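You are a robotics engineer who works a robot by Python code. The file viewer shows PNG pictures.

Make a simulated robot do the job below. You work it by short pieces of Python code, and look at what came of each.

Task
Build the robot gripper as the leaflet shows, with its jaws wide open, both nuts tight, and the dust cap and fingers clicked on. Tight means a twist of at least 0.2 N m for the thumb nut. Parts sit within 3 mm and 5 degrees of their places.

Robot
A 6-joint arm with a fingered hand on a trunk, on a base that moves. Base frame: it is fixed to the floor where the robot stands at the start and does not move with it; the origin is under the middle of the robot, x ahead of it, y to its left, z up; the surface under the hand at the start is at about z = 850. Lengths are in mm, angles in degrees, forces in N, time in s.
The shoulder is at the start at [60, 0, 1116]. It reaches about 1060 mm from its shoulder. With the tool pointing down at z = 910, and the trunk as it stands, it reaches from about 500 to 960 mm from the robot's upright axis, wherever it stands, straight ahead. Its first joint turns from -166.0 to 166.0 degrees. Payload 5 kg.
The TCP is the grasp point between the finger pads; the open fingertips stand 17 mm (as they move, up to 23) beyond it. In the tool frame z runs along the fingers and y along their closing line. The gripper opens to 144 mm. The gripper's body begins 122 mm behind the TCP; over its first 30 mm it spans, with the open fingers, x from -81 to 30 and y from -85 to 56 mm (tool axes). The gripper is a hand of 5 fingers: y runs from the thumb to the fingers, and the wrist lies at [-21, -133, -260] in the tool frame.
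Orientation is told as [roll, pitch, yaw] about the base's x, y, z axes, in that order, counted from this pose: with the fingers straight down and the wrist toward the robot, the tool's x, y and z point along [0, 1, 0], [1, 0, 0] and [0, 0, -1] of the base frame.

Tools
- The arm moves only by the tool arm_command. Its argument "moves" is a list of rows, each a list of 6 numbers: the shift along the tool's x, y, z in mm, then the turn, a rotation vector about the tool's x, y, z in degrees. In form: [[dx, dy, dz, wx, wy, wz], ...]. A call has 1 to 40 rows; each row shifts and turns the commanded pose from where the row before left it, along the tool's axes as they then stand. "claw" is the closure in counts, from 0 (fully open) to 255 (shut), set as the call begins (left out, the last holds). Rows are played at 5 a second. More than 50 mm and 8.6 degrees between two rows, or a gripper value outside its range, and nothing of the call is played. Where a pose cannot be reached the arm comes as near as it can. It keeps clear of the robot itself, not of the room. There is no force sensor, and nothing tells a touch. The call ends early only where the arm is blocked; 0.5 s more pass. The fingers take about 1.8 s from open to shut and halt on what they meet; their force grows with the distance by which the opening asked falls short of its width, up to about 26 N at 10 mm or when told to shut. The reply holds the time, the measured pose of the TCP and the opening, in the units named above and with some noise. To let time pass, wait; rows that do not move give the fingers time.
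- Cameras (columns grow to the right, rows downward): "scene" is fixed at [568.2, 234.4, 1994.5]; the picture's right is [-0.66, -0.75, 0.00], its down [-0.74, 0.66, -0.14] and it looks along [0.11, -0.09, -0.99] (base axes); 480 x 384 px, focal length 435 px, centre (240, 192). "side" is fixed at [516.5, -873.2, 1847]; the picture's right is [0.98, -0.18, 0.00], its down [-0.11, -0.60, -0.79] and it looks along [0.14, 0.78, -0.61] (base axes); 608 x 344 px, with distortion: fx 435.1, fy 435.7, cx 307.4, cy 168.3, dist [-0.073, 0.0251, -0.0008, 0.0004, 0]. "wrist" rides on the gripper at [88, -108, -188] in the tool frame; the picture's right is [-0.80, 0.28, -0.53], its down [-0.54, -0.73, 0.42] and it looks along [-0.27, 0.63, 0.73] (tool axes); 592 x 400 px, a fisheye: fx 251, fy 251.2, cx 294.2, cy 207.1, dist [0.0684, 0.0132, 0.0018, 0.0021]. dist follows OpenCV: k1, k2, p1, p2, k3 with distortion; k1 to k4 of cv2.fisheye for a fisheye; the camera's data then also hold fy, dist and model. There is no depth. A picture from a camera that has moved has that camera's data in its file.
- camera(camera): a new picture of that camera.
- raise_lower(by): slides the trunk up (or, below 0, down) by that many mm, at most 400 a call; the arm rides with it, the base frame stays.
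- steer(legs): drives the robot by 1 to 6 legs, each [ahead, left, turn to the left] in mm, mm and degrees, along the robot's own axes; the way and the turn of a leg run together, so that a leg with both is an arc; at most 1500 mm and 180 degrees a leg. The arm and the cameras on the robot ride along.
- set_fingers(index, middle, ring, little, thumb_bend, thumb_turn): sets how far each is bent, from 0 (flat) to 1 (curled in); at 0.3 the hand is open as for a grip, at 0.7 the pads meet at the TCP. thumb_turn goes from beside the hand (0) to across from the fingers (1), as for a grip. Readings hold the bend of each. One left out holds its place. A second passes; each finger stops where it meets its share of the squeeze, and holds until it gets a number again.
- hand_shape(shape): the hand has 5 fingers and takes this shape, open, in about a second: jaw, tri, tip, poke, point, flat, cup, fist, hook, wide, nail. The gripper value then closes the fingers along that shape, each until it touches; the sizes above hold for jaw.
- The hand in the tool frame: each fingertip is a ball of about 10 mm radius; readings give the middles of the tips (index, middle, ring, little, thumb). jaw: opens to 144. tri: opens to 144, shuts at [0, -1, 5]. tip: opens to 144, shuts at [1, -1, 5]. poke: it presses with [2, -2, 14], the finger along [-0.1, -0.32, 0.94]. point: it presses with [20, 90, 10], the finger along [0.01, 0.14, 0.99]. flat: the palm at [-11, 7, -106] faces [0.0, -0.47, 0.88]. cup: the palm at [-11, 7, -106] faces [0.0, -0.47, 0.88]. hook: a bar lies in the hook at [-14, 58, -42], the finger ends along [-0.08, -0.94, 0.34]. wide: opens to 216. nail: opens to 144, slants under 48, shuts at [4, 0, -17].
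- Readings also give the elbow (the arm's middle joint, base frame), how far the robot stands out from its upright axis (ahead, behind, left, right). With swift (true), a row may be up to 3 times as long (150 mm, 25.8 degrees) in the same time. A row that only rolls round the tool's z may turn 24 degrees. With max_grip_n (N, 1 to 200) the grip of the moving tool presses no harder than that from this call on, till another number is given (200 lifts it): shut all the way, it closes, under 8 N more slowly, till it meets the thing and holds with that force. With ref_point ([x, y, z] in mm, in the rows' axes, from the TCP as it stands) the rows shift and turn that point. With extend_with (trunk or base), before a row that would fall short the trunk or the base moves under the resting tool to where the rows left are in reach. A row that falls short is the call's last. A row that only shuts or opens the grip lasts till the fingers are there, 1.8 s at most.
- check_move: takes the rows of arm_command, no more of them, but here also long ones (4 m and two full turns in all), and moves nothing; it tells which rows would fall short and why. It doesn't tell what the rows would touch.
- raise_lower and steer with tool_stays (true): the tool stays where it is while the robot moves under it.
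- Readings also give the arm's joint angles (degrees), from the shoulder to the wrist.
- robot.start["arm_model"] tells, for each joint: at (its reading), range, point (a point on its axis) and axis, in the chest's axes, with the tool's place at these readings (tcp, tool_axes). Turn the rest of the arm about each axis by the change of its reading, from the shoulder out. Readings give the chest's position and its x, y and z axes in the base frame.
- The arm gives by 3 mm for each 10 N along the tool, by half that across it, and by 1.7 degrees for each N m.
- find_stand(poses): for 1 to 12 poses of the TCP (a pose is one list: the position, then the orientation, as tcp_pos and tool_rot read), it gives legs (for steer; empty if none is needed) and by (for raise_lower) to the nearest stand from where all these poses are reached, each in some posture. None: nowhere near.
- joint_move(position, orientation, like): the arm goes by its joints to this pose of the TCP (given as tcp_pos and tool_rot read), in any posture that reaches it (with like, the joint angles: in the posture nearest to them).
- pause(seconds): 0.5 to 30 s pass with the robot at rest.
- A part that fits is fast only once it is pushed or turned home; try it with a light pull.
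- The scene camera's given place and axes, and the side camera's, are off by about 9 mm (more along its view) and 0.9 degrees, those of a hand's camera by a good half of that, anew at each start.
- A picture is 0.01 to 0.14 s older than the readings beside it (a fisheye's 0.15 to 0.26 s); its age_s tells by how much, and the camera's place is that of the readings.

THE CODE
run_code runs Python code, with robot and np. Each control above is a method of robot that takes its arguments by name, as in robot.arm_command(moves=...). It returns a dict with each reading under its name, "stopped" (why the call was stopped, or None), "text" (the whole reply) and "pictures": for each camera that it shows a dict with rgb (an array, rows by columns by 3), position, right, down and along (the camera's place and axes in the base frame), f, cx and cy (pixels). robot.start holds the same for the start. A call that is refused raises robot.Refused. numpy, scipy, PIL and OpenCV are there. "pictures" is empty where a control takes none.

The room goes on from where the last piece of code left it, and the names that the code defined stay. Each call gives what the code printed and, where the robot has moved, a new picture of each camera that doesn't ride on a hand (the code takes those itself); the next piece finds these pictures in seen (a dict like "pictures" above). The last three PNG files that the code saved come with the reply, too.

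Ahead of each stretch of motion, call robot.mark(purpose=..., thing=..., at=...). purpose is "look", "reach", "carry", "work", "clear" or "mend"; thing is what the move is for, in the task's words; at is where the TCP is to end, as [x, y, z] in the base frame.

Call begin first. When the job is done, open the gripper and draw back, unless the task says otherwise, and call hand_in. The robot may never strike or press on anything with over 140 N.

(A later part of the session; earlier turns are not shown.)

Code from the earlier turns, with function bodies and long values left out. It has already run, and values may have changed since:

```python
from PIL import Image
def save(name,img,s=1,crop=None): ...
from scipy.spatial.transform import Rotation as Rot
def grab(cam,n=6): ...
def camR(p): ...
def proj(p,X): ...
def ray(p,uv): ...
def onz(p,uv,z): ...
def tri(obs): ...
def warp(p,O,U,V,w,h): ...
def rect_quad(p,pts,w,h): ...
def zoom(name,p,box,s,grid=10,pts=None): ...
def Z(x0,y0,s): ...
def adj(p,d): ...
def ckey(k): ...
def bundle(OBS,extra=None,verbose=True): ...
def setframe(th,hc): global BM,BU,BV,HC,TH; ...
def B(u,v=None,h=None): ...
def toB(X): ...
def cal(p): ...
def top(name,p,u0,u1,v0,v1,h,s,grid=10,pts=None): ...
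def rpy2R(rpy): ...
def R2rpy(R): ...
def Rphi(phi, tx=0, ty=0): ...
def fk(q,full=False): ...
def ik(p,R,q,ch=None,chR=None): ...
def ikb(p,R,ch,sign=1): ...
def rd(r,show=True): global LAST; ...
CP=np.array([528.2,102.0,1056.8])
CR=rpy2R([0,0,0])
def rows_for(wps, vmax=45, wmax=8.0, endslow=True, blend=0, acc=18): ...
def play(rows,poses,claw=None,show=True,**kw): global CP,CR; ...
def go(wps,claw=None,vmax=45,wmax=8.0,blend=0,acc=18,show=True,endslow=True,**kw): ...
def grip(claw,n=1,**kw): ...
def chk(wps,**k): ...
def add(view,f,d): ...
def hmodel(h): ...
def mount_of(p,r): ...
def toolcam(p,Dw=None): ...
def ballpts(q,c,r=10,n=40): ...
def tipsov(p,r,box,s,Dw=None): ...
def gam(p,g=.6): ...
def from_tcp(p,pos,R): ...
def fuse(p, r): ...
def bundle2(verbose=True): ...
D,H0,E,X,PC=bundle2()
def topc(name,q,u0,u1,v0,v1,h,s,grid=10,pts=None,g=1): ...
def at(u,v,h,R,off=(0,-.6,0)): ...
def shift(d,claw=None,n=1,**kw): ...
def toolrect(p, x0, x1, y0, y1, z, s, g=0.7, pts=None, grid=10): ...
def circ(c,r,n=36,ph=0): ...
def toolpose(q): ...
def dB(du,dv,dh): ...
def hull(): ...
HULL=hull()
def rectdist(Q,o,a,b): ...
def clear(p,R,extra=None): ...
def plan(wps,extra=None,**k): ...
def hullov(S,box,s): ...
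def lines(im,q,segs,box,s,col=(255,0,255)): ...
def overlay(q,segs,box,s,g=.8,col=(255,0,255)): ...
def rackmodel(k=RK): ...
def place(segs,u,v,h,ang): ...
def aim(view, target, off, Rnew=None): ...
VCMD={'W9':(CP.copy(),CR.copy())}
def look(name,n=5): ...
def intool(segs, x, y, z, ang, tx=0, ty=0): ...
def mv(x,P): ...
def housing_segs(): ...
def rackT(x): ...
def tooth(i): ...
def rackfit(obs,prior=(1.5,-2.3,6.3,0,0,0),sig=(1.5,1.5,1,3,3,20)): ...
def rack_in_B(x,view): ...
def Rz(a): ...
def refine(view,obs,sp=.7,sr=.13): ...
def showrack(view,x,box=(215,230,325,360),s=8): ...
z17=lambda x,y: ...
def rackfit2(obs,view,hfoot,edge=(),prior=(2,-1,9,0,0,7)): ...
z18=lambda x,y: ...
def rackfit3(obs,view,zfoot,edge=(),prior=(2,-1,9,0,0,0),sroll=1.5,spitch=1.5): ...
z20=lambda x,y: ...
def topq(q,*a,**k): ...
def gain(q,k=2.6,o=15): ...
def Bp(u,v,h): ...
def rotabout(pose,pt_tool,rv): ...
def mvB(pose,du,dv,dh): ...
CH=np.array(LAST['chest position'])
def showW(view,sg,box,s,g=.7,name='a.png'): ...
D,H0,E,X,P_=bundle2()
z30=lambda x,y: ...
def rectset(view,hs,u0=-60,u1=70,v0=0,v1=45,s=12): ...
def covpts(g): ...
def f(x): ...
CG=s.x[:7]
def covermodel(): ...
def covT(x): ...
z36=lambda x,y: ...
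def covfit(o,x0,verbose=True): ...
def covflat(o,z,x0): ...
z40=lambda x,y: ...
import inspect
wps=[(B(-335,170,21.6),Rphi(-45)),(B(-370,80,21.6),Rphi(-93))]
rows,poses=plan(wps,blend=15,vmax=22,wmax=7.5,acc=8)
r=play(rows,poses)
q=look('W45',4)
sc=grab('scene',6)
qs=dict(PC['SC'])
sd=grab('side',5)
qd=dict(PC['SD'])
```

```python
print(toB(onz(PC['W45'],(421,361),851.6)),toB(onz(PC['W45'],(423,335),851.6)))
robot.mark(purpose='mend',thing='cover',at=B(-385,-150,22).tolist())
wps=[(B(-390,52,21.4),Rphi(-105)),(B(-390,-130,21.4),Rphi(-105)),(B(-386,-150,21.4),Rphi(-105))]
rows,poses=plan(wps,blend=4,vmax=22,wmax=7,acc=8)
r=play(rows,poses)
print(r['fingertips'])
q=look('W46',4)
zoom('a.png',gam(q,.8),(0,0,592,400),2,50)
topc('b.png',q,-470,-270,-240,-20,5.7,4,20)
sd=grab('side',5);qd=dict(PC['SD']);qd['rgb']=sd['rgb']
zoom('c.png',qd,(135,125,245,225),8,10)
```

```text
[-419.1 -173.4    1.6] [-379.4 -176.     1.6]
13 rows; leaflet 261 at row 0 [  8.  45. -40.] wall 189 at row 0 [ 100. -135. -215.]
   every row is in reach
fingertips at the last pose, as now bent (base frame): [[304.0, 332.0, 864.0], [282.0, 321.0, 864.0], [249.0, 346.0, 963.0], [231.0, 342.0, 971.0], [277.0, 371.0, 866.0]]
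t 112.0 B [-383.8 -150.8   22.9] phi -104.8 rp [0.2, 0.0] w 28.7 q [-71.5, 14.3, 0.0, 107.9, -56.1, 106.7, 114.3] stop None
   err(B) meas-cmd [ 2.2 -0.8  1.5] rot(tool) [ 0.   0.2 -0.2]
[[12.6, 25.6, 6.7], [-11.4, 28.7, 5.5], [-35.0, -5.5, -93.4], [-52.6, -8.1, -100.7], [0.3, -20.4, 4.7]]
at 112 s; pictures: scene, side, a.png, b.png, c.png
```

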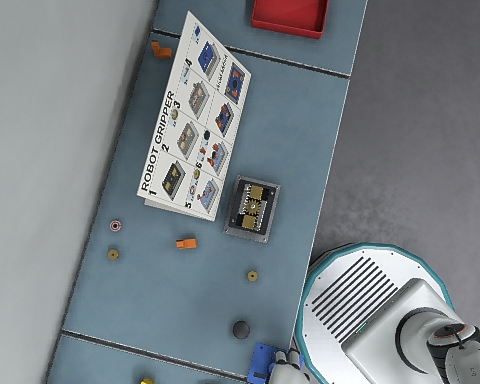

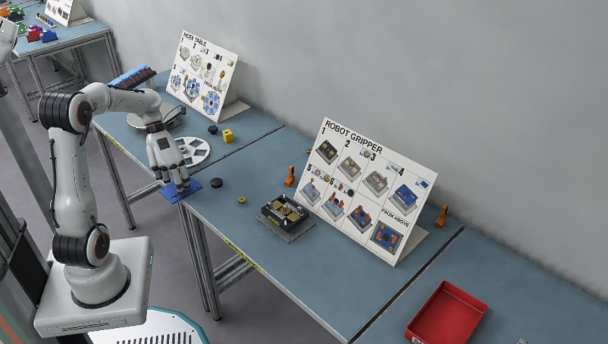

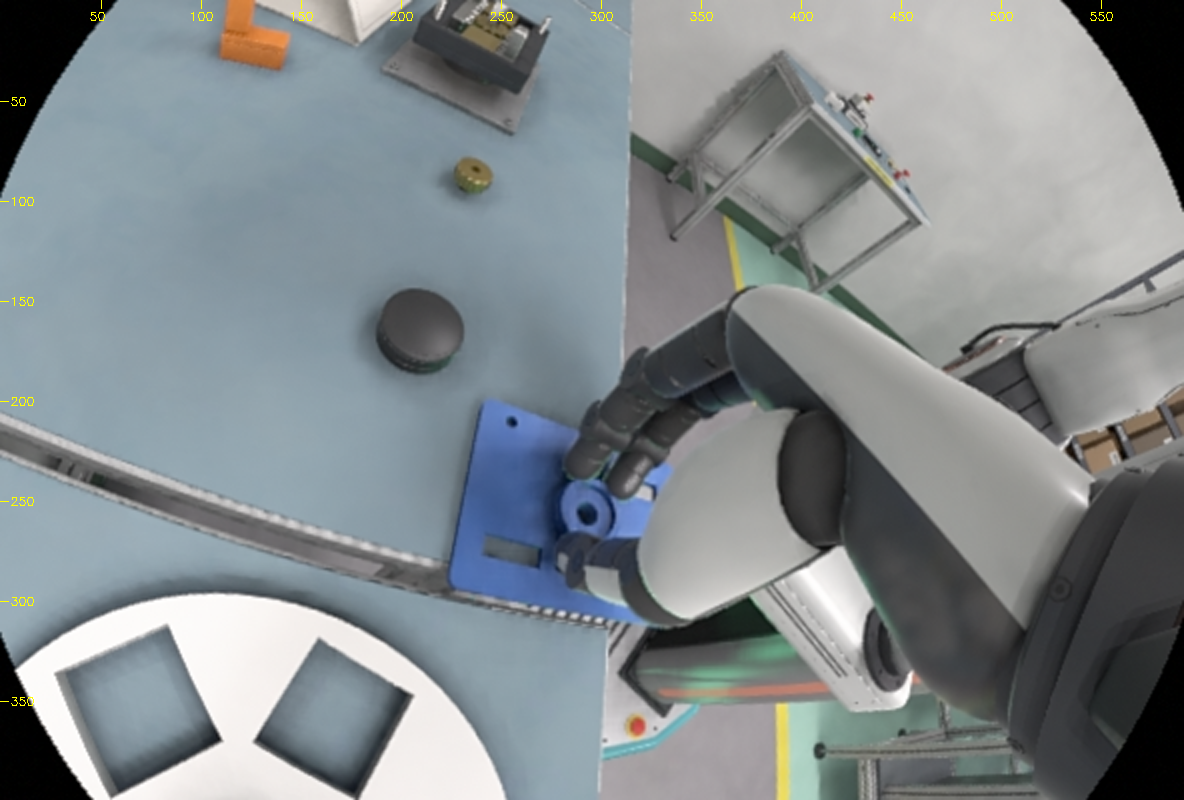

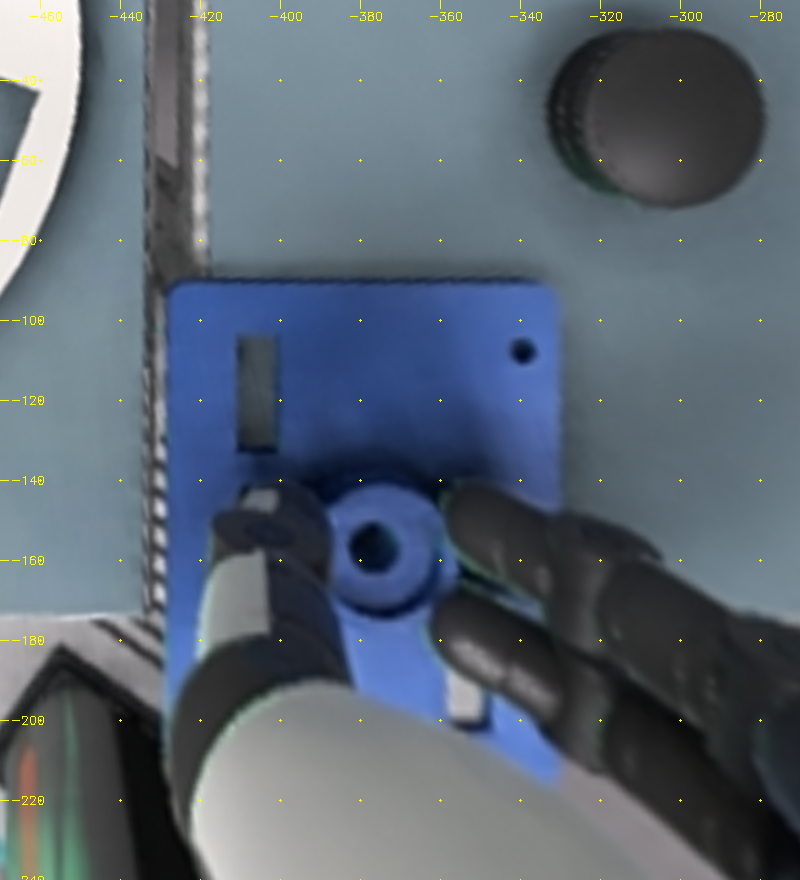

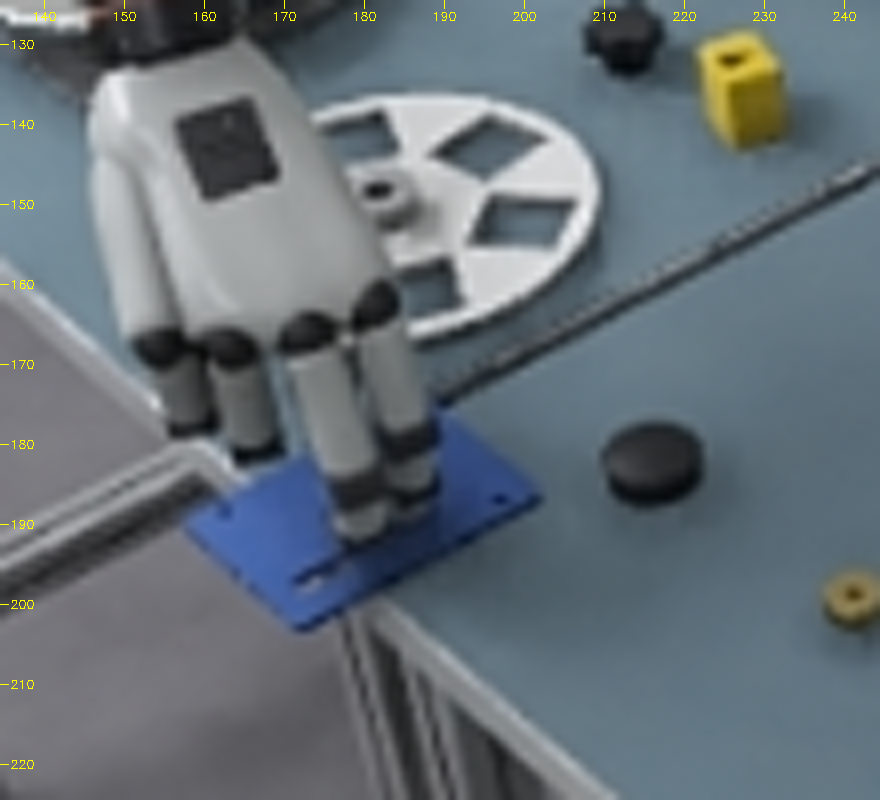

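```python
r=go([(B(-383,-160.5,21.6),Rphi(-105))],vmax=6,acc=6)
robot.mark(purpose='reach',thing='cover',at=B(-377,-202,8).tolist())
wps=[(B(-383,-161,36),Rphi(-104)),(B(-378,-202,38),Rphi(-90))]
rows,poses=plan(wps,blend=5,vmax=12,wmax=4,acc=7)
r=play(rows,poses,claw=40)
print(r['fingertips'],r['gripper_width'])
q=look('W47',4)
zoom('a.png',gam(q,.8),(150,130,400,380),4,10)
topc('b.png',q,-470,-270,-260,-60,5.7,4,20)
```

```text
t 112.7 B [-382.  -160.8   22.1] phi -104.8 rp [0.1, 0.0] w 28.7 q [-72.0, 12.9, 0.0, 109.8, -55.7, 106.5, 114.9] stop None
   err(B) meas-cmd [ 1.  -0.3  0.5] rot(tool) [ 0.   0.1 -0.2]
6 rows; leaflet 371 at row 0 [  8.  45. -40.] wall 406 at row 0 [ 100. -135. -215.]
   every row is in reach
fingertips at the last pose, as now bent (base frame): [[271.0, 302.0, 881.0], [252.0, 285.0, 881.0], [213.0, 301.0, 980.0], [197.0, 292.0, 988.0], [234.0, 332.0, 883.0]]
t 115.0 B [-375.5 -202.8   36.9] phi -90.2 rp [0.0, -0.1] w 124.6 q [-77.4, 2.7, 0.0, 120.2, -58.1, 102.1, 109.9] stop None
   err(B) meas-cmd [ 2.5 -0.8 -1.1] rot(tool) [-0.1 -0.   0.2]
[[12.3, 70.2, 6.4], [-12.7, 71.0, 5.9], [-35.4, -9.9, -78.7], [-51.4, -12.4, -88.0], [0.4, -72.1, 5.1]] 124.6
at 115 s; pictures: scene, side, a.png, b.png
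```

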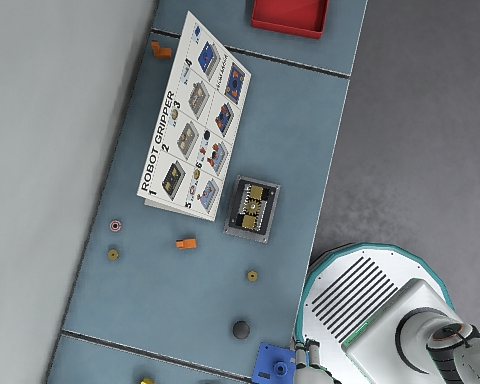

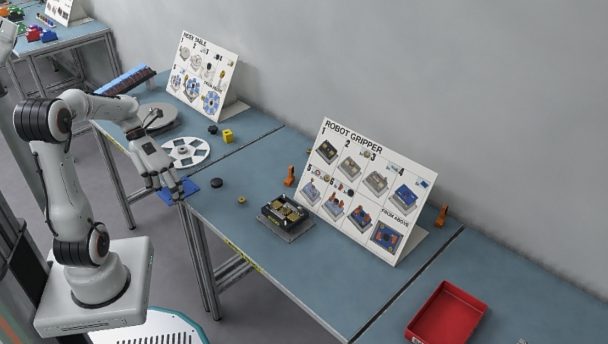

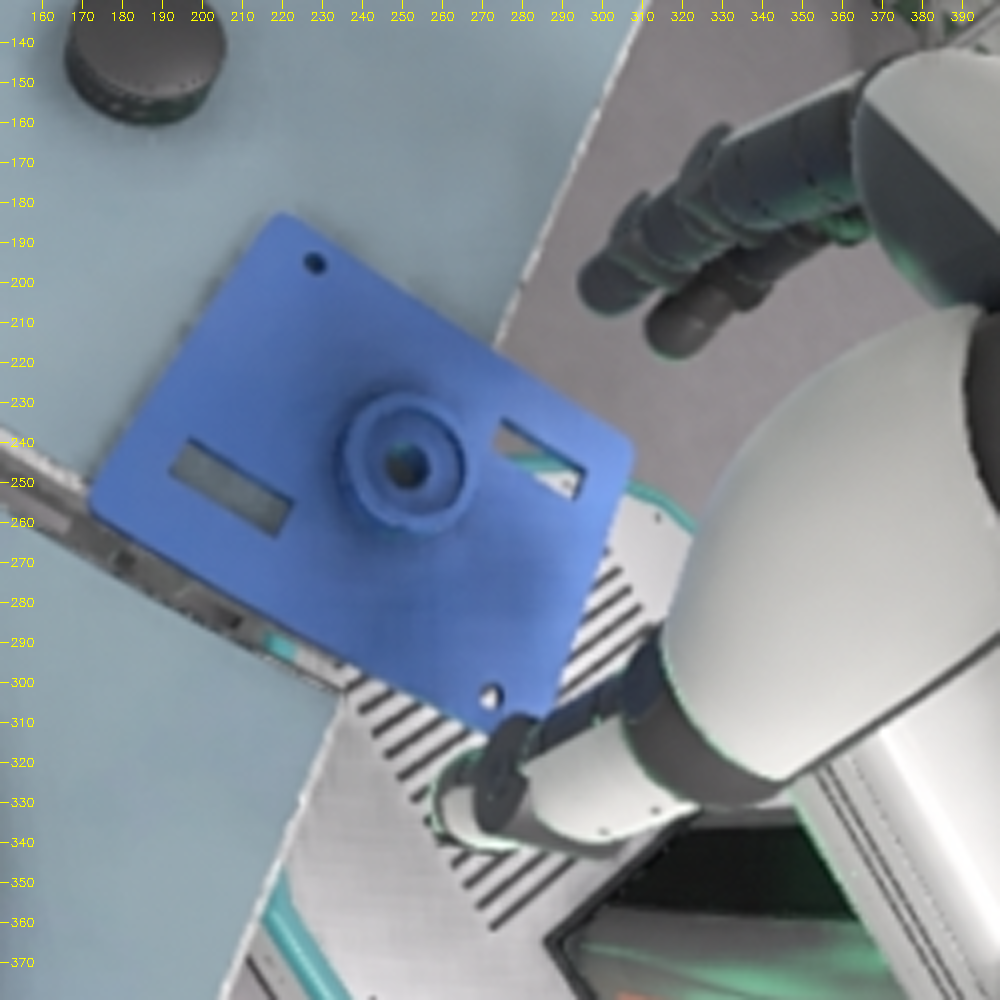

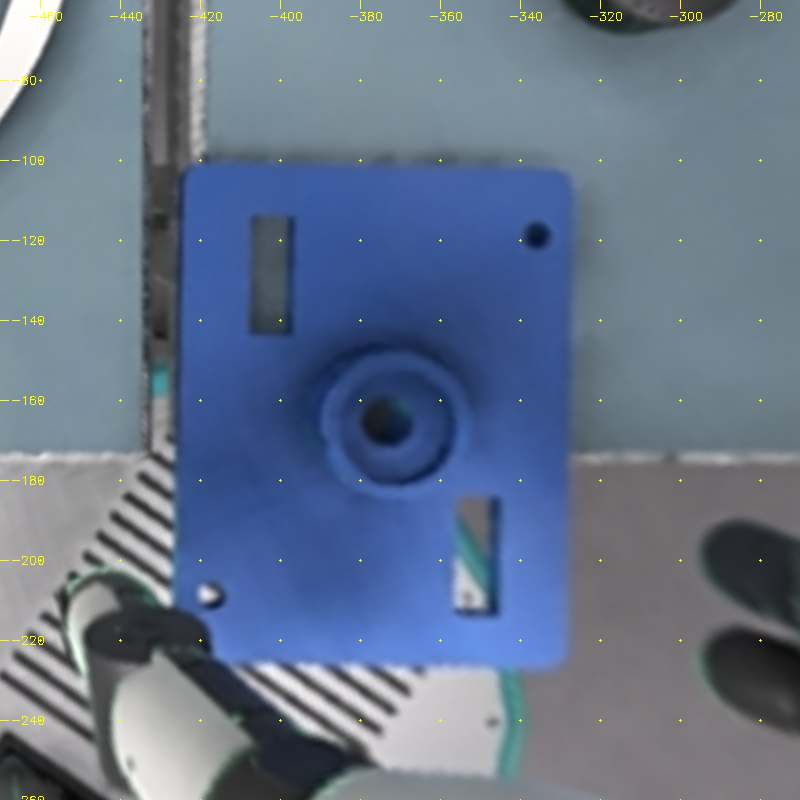

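```python
zoom('a.png',gam(PC['W47'],.8),(180,185,305,312),8,10)
```

```text
at 115 s; pictures: a.png
```

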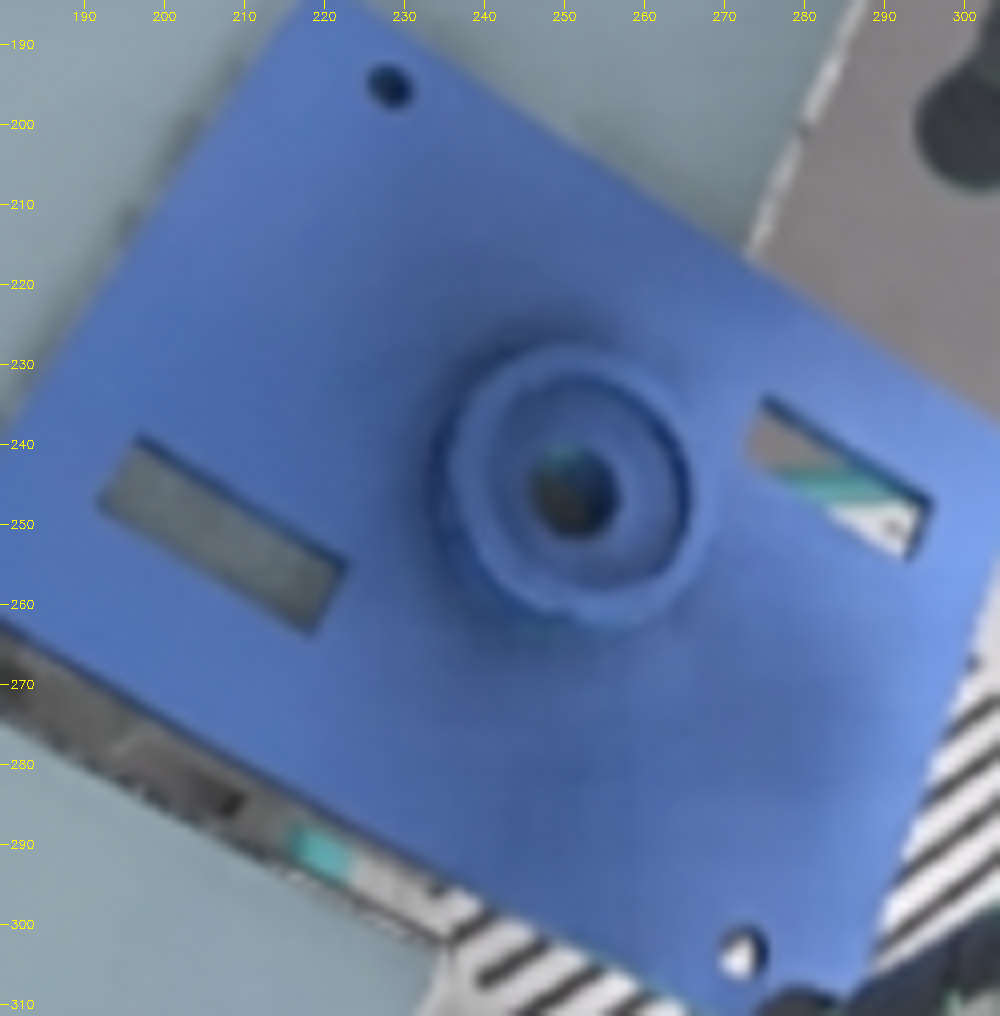

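```python
z=Z(180,185,8)
o47={'covLB':z(390,87),'covRF':z(743,953),'sl8':z(137,431),'sl7':z(94,503),'sl6':z(312,638),'sl5':z(353,563),'sl4':z(765,392),'sl1':z(936,501),'sl2':z(909,563),'sl3':z(738,456)}
x47=covfit(o47,np.array([39,0,31,0,0,0.]))
print(covflat(o47,31.2,[39,0,0]))
```

```text
cover in tool [38.9 -1.  32.   0.1  0.7  0.8] sd [0.2 0.5 1.  0.6 0.7 0.2] res 0.43500759423722
[39.1 -1.3  1. ] 0.6926713635444912
[39.1 -1.3  1. ]
at 115 s; pictures: none, as the robot has not moved
```

```python
p1=CP+CR@np.array([0.3,-1.0,29.2]);R1=CR@Rot.from_euler('z',0.9,degrees=True).as_matrix()
r=go([(p1,R1)],claw=62,vmax=11,acc=6)
print(r['fingertips'])
r=grip(255,1,max_grip_n=20)
print(r['fingertips'])
q=look('W48',4)
zoom('a.png',gam(q,.8),(150,130,400,380),4,10)
sd=grab('side',5);qd=dict(PC['SD']);qd['rgb']=sd['rgb']
zoom('c.png',qd,(125,135,235,235),8,10)
```

```text
t 116.3 B [-377.4 -202.5    7.6] phi -90.7 rp [-0.2, 0.0] w 106.2 q [-77.4, 5.6, 0.0, 121.5, -56.1, 97.4, 114.2] stop None
   err(B) meas-cmd [ 1.6 -0.8 -1.2] rot(tool) [-0.  -0.2 -0.2]
[[11.4, 63.6, 4.4], [-11.8, 65.0, 5.0], [-35.4, -9.9, -78.7], [-51.4, -12.4, -88.0], [-0.5, -63.5, 4.8]]
t 117.4 B [-377.8 -202.5    7.8] phi -90.7 rp [-0.2, 0.0] w 92.7 q [-77.4, 5.6, 0.0, 121.5, -56.0, 97.4, 114.2] stop None
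   err(B) meas-cmd [ 1.2 -0.8 -1. ] rot(tool) [-0.  -0.2 -0.2]
   tips [13.0, 56.4, 5.9] [0.4, -57.9, 3.3] bend [0.44, 0.44, 0.96, 0.98, 0.44, 0.99]
[[13.0, 56.4, 5.9], [-12.4, 56.7, 5.8], [-35.6, -10.6, -81.1], [-51.4, -12.1, -89.7], [0.4, -57.9, 3.3]]
at 117 s; pictures: scene, side, a.png, c.png
```

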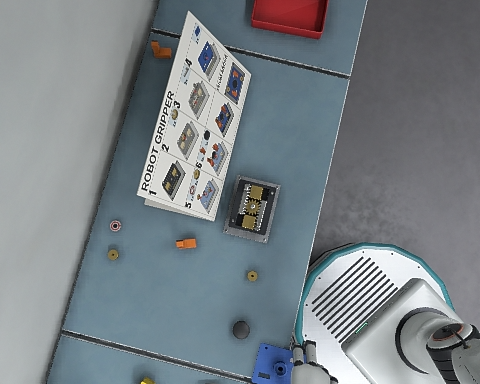

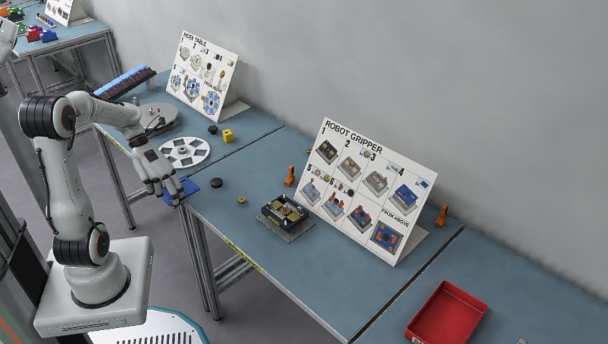

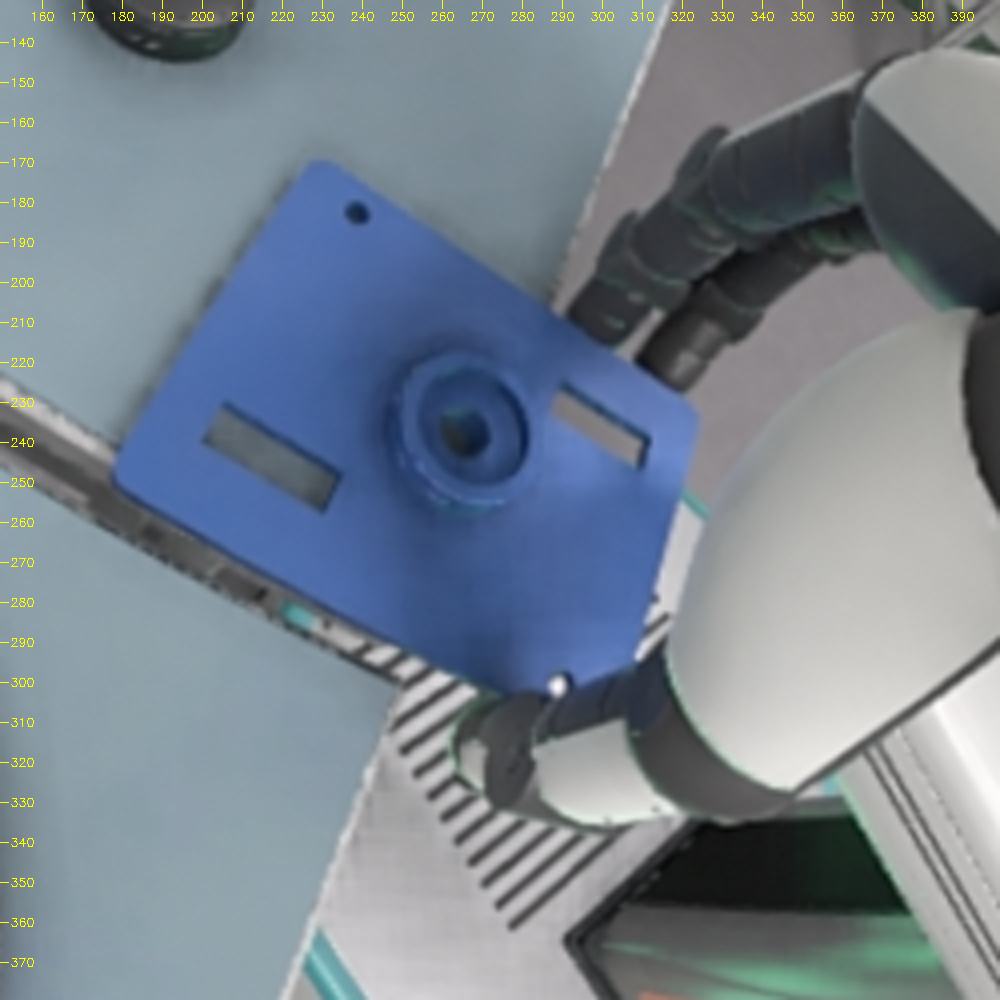

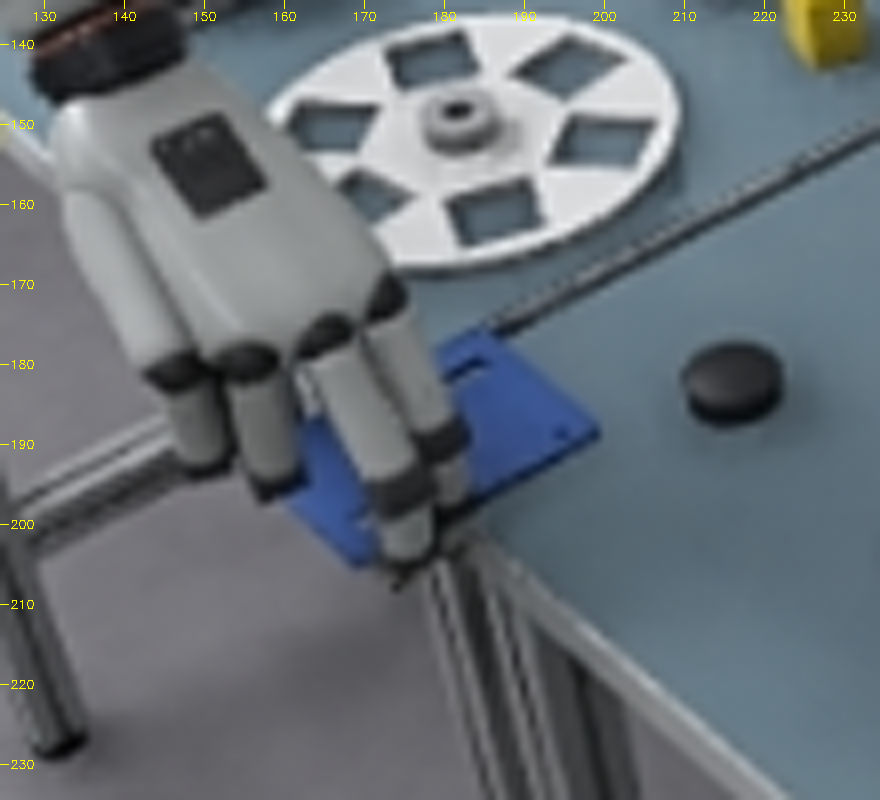

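```python
robot.mark(purpose='carry',thing='cover',at=B(39,0,60).tolist())
wps=[(dB(0,0,16),CR),(dB(8,25,42),CR)]
r=go(wps,vmax=12,acc=5,blend=4)
print(r['fingertips'])
q=look('W49',4)
zoom('a.png',gam(q,.8),(190,165,325,312),7,10)
zoom('b.png',gam(PC['W48'],.8),(190,165,325,312),7,10)
```

```text
t 119.1 B [-368.4 -177.8   50.3] phi -90.7 rp [-0.3, 0.0] w 91.2 q [-74.3, 4.3, 0.0, 116.4, -59.9, 103.6, 106.1] stop None
   err(B) meas-cmd [ 2.6 -1.1 -0.5] rot(tool) [-0.  -0.3 -0.2]
[[13.0, 56.4, 5.9], [-12.3, 55.6, 5.1], [-35.0, -6.5, -92.2], [-52.1, -7.8, -99.8], [-0.5, -57.1, 4.4]]
at 119 s; pictures: scene, side, a.png, b.png
```

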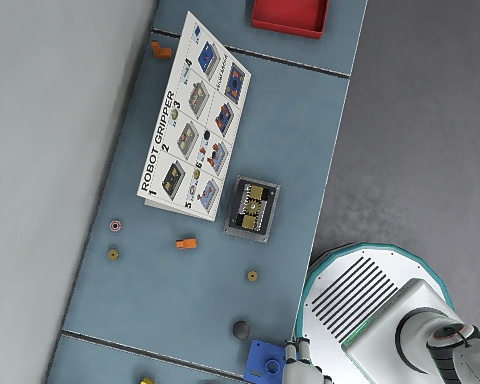

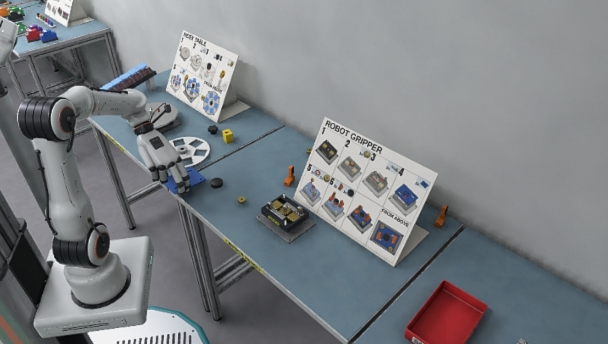

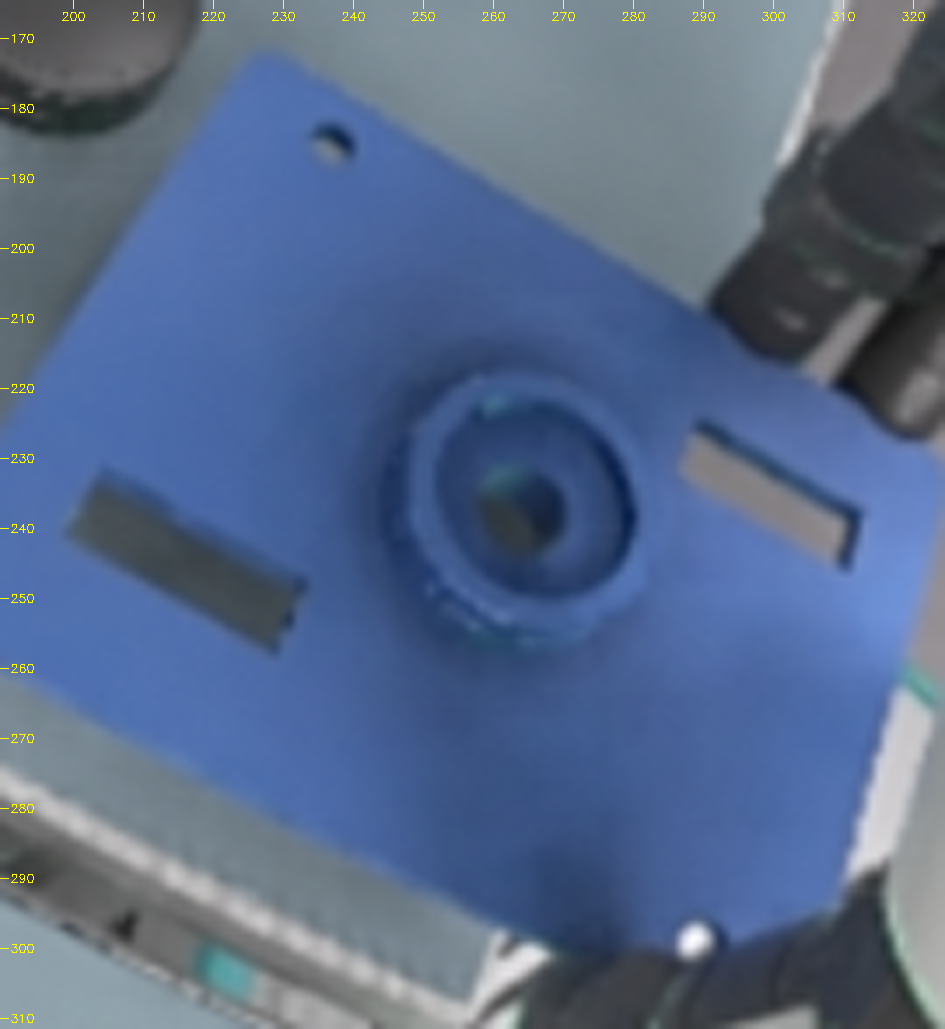

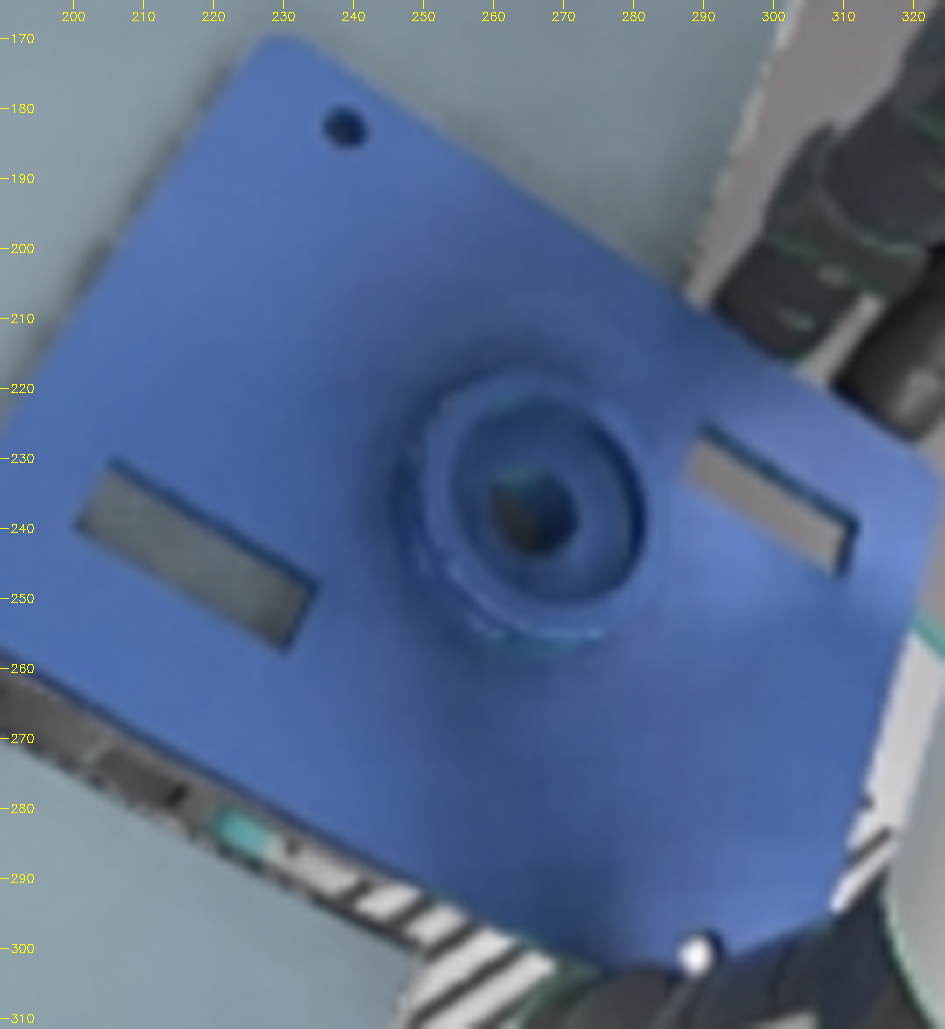

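```python
z=Z(190,165,7)
o48={'covLB':z(345,128),'covRF':z(700,953),'sl8':z(113,455),'sl7':z(71,526),'sl6':z(285,657),'sl5':z(322,585),'sl4':z(705,421),'sl1':z(861,523),'sl2':z(840,580),'sl3':z(684,480)}
x48=covfit(o48,np.array([39,0,3,0,0,0.]))
o49={'covLB':z(333,143),'covRF':z(699,938),'sl8':z(104,465),'sl7':z(63,536),'sl6':z(277,658),'sl5':z(311,584),'sl4':z(698,417),'sl1':z(865,511),'sl2':z(848,573),'sl3':z(678,474)}
x49=covfit(o49,np.array([39,0,3,0,0,0.]))
print(hmodel(H0).keys())
```

```text
cover in tool [37.3 -1.5  2.3 -0.4  0.8  0. ] sd [0.2 0.4 0.7 0.5 0.5 0.2] res 0.31216018360669295
cover in tool [37.4  0.5  6.5 -1.1 -3.9  0.1] sd [0.2 0.5 0.8 0.6 0.6 0.2] res 0.4020286772666282
dict_keys(['LTL', 'LTR', 'LBR', 'LBL', 'RTL', 'RTR', 'RBR', 'RBL', 'cTL', 'cTR', 'cBR', 'cBL', 'pin', 'studB', 'studF', 'scrLB', 'scrLF', 'scrRB', 'scrRF', 'pLF', 'pRF', 'pLB'])
at 119 s; pictures: none, as the robot has not moved
```

```python
def covpose(x,u,v,h,ang=0,tilt=(0,0)):
    # tool pose that puts the middle of the cover's top face at (u,v,h), level
    M=Rot.from_rotvec(np.radians(x[3:])).as_matrix()@np.diag([-1.,1,-1])
    W=BM@Rot.from_euler('z',ang,degrees=True).as_matrix()@Rot.from_rotvec(np.radians([tilt[0],tilt[1],0])).as_matrix()
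    R=W@M.T
    return (B(u,v,h)-R@x[:3],R)
tgt=covpose(x49,-1.3,0.3,92)
print(toB(tgt[0]))
def slerp(R0,R1,f): return Rot.from_rotvec(Rot.from_matrix(R1@R0.T).as_rotvec()*f).as_matrix()@R0
wps=[(B(-280,-105,108),slerp(CR,tgt[1],.25)),(B(-20,-10,112),slerp(CR,tgt[1],.88)),tgt]
rows,poses=plan(wps,blend=25,vmax=32,wmax=7,acc=8)
for p,R in poses[::2]+[poses[-1]]: print(toB(p),ikb(p,R,CH)[0])
```

```text
[36.4  0.  95.9]
18 rows; leaflet 92 at row 17 [  8.  45. -40.] wall 339 at row 17 [-14.  46. -45.]
   every row is in reach
fingertips at the last pose, as now bent (base frame): [[687.0, 136.0, 938.0], [702.0, 114.0, 938.0], [668.0, 56.0, 1034.0], [678.0, 41.0, 1041.0], [602.0, 60.0, 942.0]]
[-365.5 -172.4   54.2] [-74.    4.1 116.2 -60.4 103.1 105.1]
[-338.2 -150.9   71.4] [-70.1   0.6 117.5 -62.6  99.   97.9]
[-294.5 -116.5   98.8] [-62.8  -4.4 118.6 -63.7  90.2  85.9]
[-241.   -90.7  108.6] [-52.9  -9.3 121.9 -60.5  75.2  73.7]
[-182.6  -69.4  109.5] [-40.2 -12.  124.3 -51.4  57.1  57. ]
[-124.2  -48.1  110.4] [-26.5 -10.5 122.8 -32.7  42.   29.3]
[-65.9 -26.8 111.3] [-14.1  -4.7 117.1  -5.3  37.3 -11.4]
[ -7.4  -8.  108. ] [ -4.4   4.2 107.9  14.2  44.2 -48.6]
[29.1 -1.3 98. ] [  0.4  10.4 101.9  19.6  50.4 -65.4]
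[36.4  0.  95.9] [  1.3  11.8 100.5  20.3  51.9 -68.4]
at 119 s; pictures: scene, side
```

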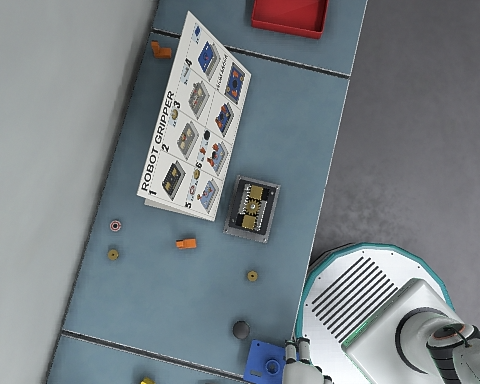

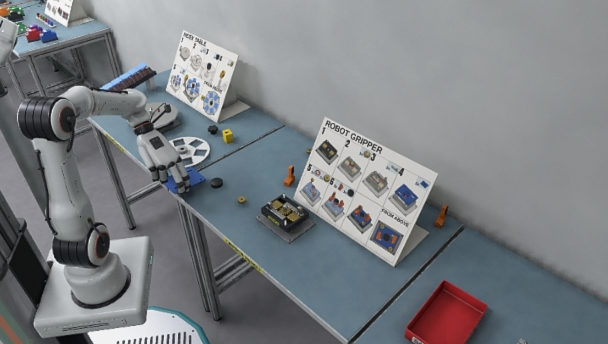

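```python
tgt=covpose(x49,-1.3,0.3,97)
wps=[(B(-280,-105,110),slerp(CR,tgt[1],.25)),(B(-20,-10,116),slerp(CR,tgt[1],.88)),tgt]
rows,poses=rows_for(wps,blend=25,vmax=32,wmax=7,acc=8)
r=play(rows,poses)
print(r['fingertips'])
q=look('W50',5)
zoom('a.png',gam(q,.8),(120,120,400,380),3.6,10)
zoom('b.png',gam(q,.8),(190,165,325,312),7,10)
```

```text
t 123.6 B [ 37.1  -0.4 100. ] phi -0.1 rp [4.2, 1.0] w 91.1 q [1.6, 11.5, 0.0, 100.2, 20.1, 52.5, -68.4] stop None
   err(B) meas-cmd [ 0.7 -0.4 -0.9] rot(tool) [-0.1  0.3  0.2]
[[13.0, 56.4, 5.9], [-12.3, 55.6, 5.1], [-35.0, -6.5, -92.2], [-52.1, -7.8, -99.8], [-0.5, -57.1, 4.4]]
at 124 s; pictures: scene, side, a.png, b.png
```

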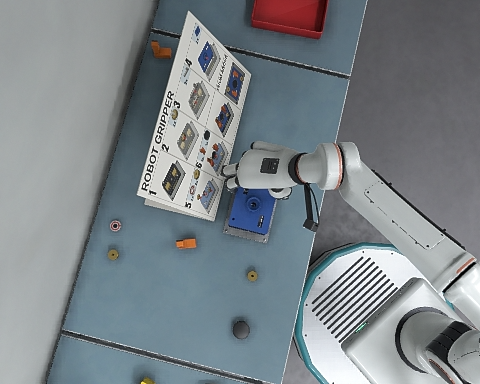

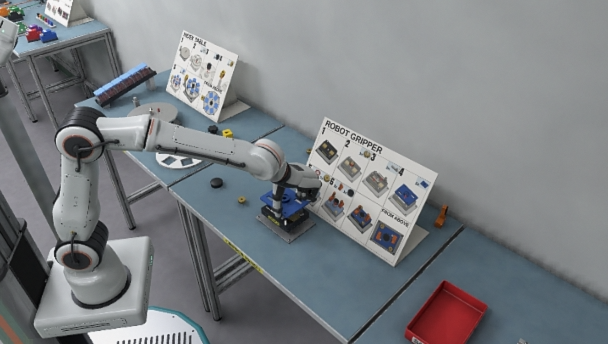

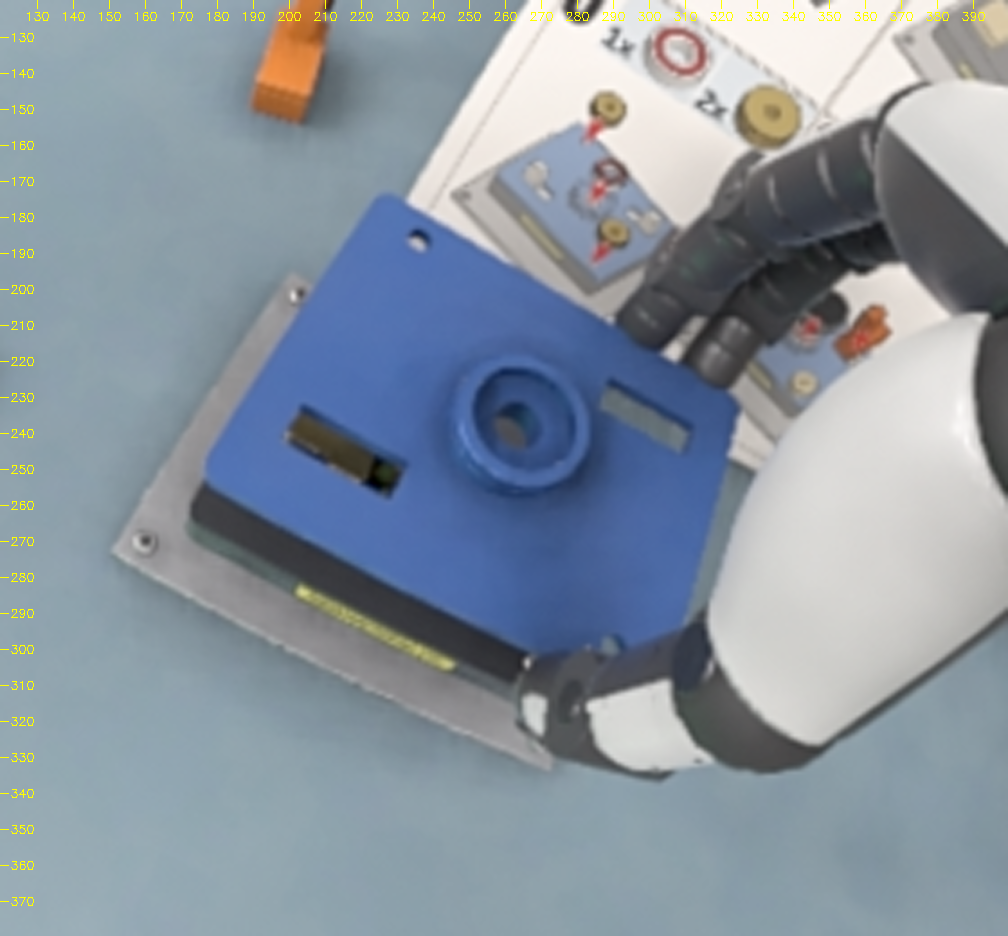

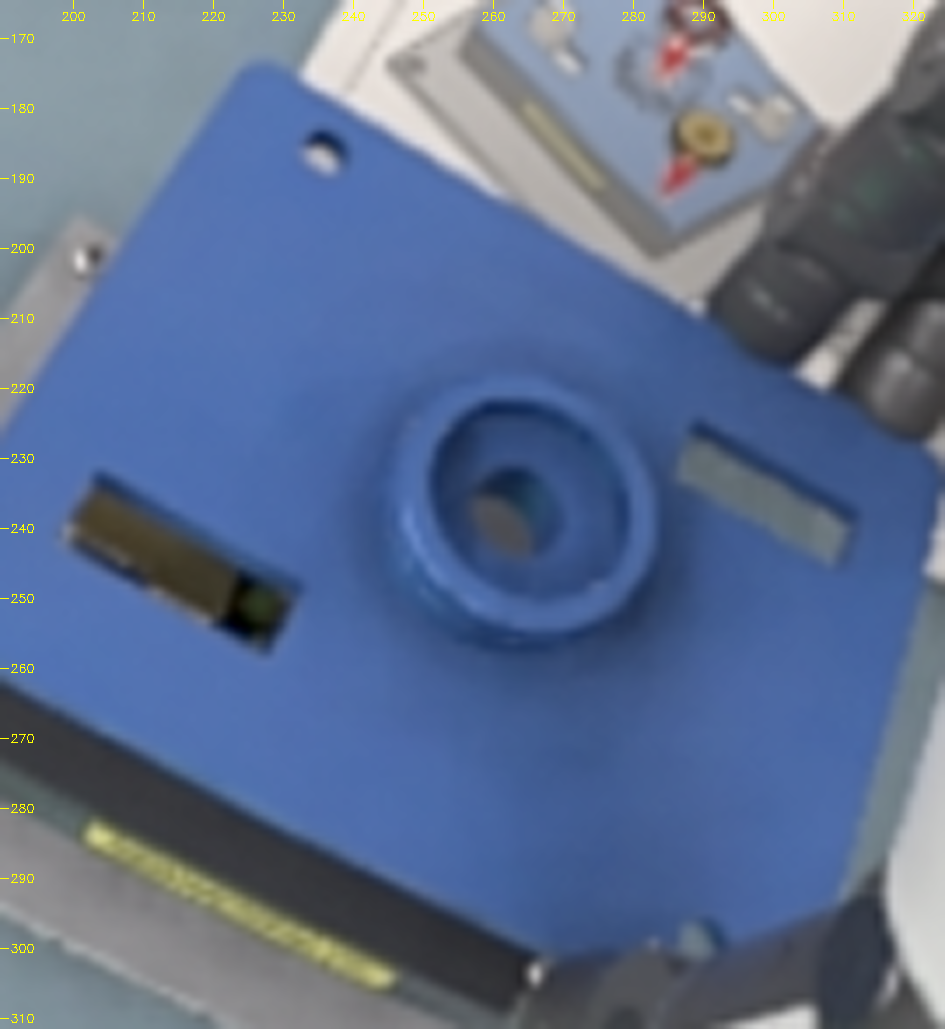

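```python
z=Z(190,165,7)
o50={'covLB':z(325,153),'covRF':z(699,940),'sl8':z(98,468),'sl7':z(59,540),'sl6':z(272,658),'sl5':z(307,584),'sl4':z(694,418),'sl1':z(861,512),'sl2':z(843,571),'sl3':z(674,474)}
x50=covfit(o50,x49)
hm=hmodel(H0)
q=PC['W50']
for k in ['scrLB','scrLF','pLF','pRF','pLB']: print(k,toB(hm[k]),proj(q,hm[k]))
print(list(X.keys()))
im1=zoom(None,gam(q,.8),(140,255,180,285),12,5);im2=zoom(None,gam(q,.8),(185,187,225,217),12,5);im3=zoom(None,gam(q,.8),(250,312,290,342),12,5);im4=zoom(None,gam(q,.8),(165,250,205,290),12,5)[:360]
Image.fromarray(np.vstack([np.hstack([im1,im2]),np.hstack([im3,im4])])).save('a.png')
```

```text
cover in tool [37.7  0.3  7.2 -0.  -5.1  0.1] sd [0.2 0.4 0.9 0.7 0.6 0.2] res 0.40050764790453286
scrLB [-71.9  51.7   7.8] [203.6 202.4]
scrLF [-71.9 -51.7   7.8] [161.3 270.5]
pLF [-79.7 -59.6   4.7] [151.7 273.7]
pRF [ 79.7 -59.6   4.7] [273.2 333.4]
pLB [-79.7  59.6   4.7] [201.  196.2]
['nutA', 'nutB', 'bear', 'cap', 'pinion', 'covRF', 'covLB', 'leafBL', 'leafKL', 'leafTL', 'leafTR', 'leafBR', 'fin2top', 'fin1top', 'rack1peg', 'rack2peg', 'boss', 'sl1', 'sl2', 'sl3', 'sl4', 'LTL', 'LTR', 'LBR', 'LBL', 'RTL', 'RTR', 'RBR', 'RBL', 'cTL', 'cTR', 'cBR', 'cBL', 'pin', 'studB', 'studF', 'scrLB', 'scrLF', 'scrRB', 'scrRF', 'pLF', 'pRF', 'pLB']
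at 124 s; pictures: a.png
```

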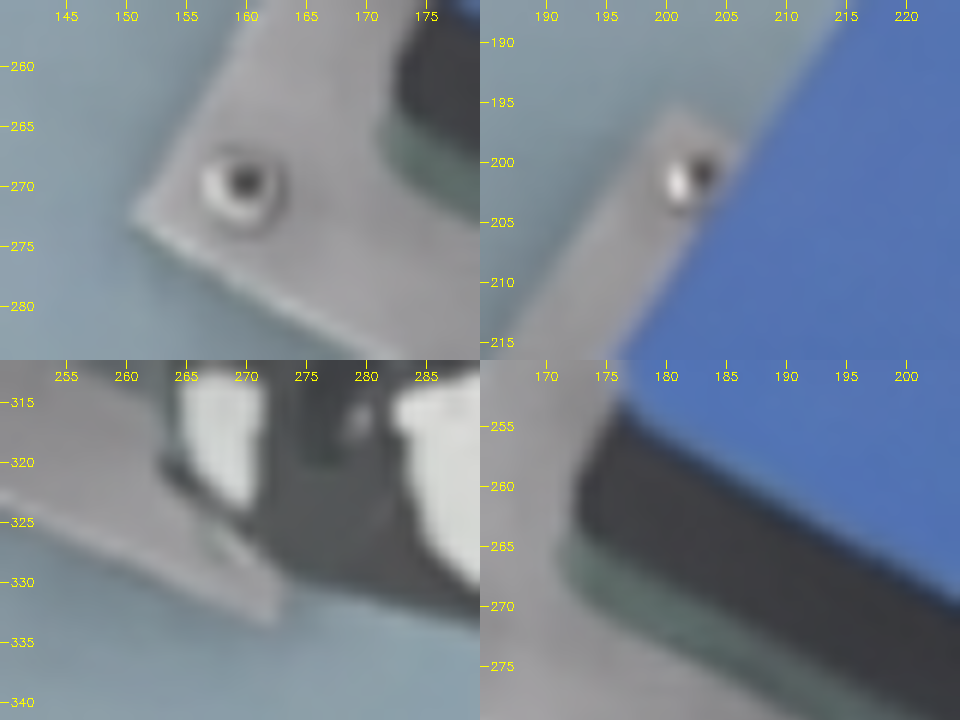

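```python
refine('W50',{'scrLF':(160.1,269.6),'scrLB':(202.9,201.0),'pLF':(150.3,272.8),'pLB':(200.6,195.0),'pRF':(272.4,333.4)})
def covworld(view,x):
    p,R=toolpose(PC[view]);M=R@Rot.from_rotvec(np.radians(x[3:])).as_matrix()@np.diag([-1.,1,-1])
    return toB(p+R@x[:3]),np.degrees(Rot.from_matrix(BM.T@M).as_rotvec())
print(covworld('W50',x50))
def corr(view,pose):
    # command that realises 'pose', given the offset between the commanded and the seen pose in that view
    p,R=toolpose(PC[view]);c0,R0_=VCMD[view]
    return (pose[0]+(c0-p),R0_@R.T@pose[1])
t=corr('W50',covpose(x50,0,0,78.5))
print(toB(t[0]),toB(CP))
r=go([t],vmax=9,acc=5)
q=look('W51',6)
zoom('a.png',gam(q,.8),(120,120,400,380),3.6,10)
zoom('b.png',gam(q,.7),(190,165,325,312),7,10)
```

```text
W50 corr [ 0.2  0.7  1.4 -0.1  0.  -0.2] res 0.3777754105931592 tool [40.1 -0.7 99. ] cmd [ 36.4   0.  100.9]
(array([ 2. , -0.5, 94.4]), array([-1.1, -1.1, -0.2]))
[34.5  0.5 84.2] [ 36.4   0.  100.9]
t 125.4 B [36.4  1.2 83.4] phi 0.4 rp [5.2, -0.1] w 90.4 q [2.2, 12.4, 0.0, 101.8, 24.6, 51.0, -72.2] stop None
   err(B) meas-cmd [ 1.9  0.6 -0.8] rot(tool) [-0.1  0.2 -0.1]
at 125 s; pictures: scene, side, a.png, b.png
```

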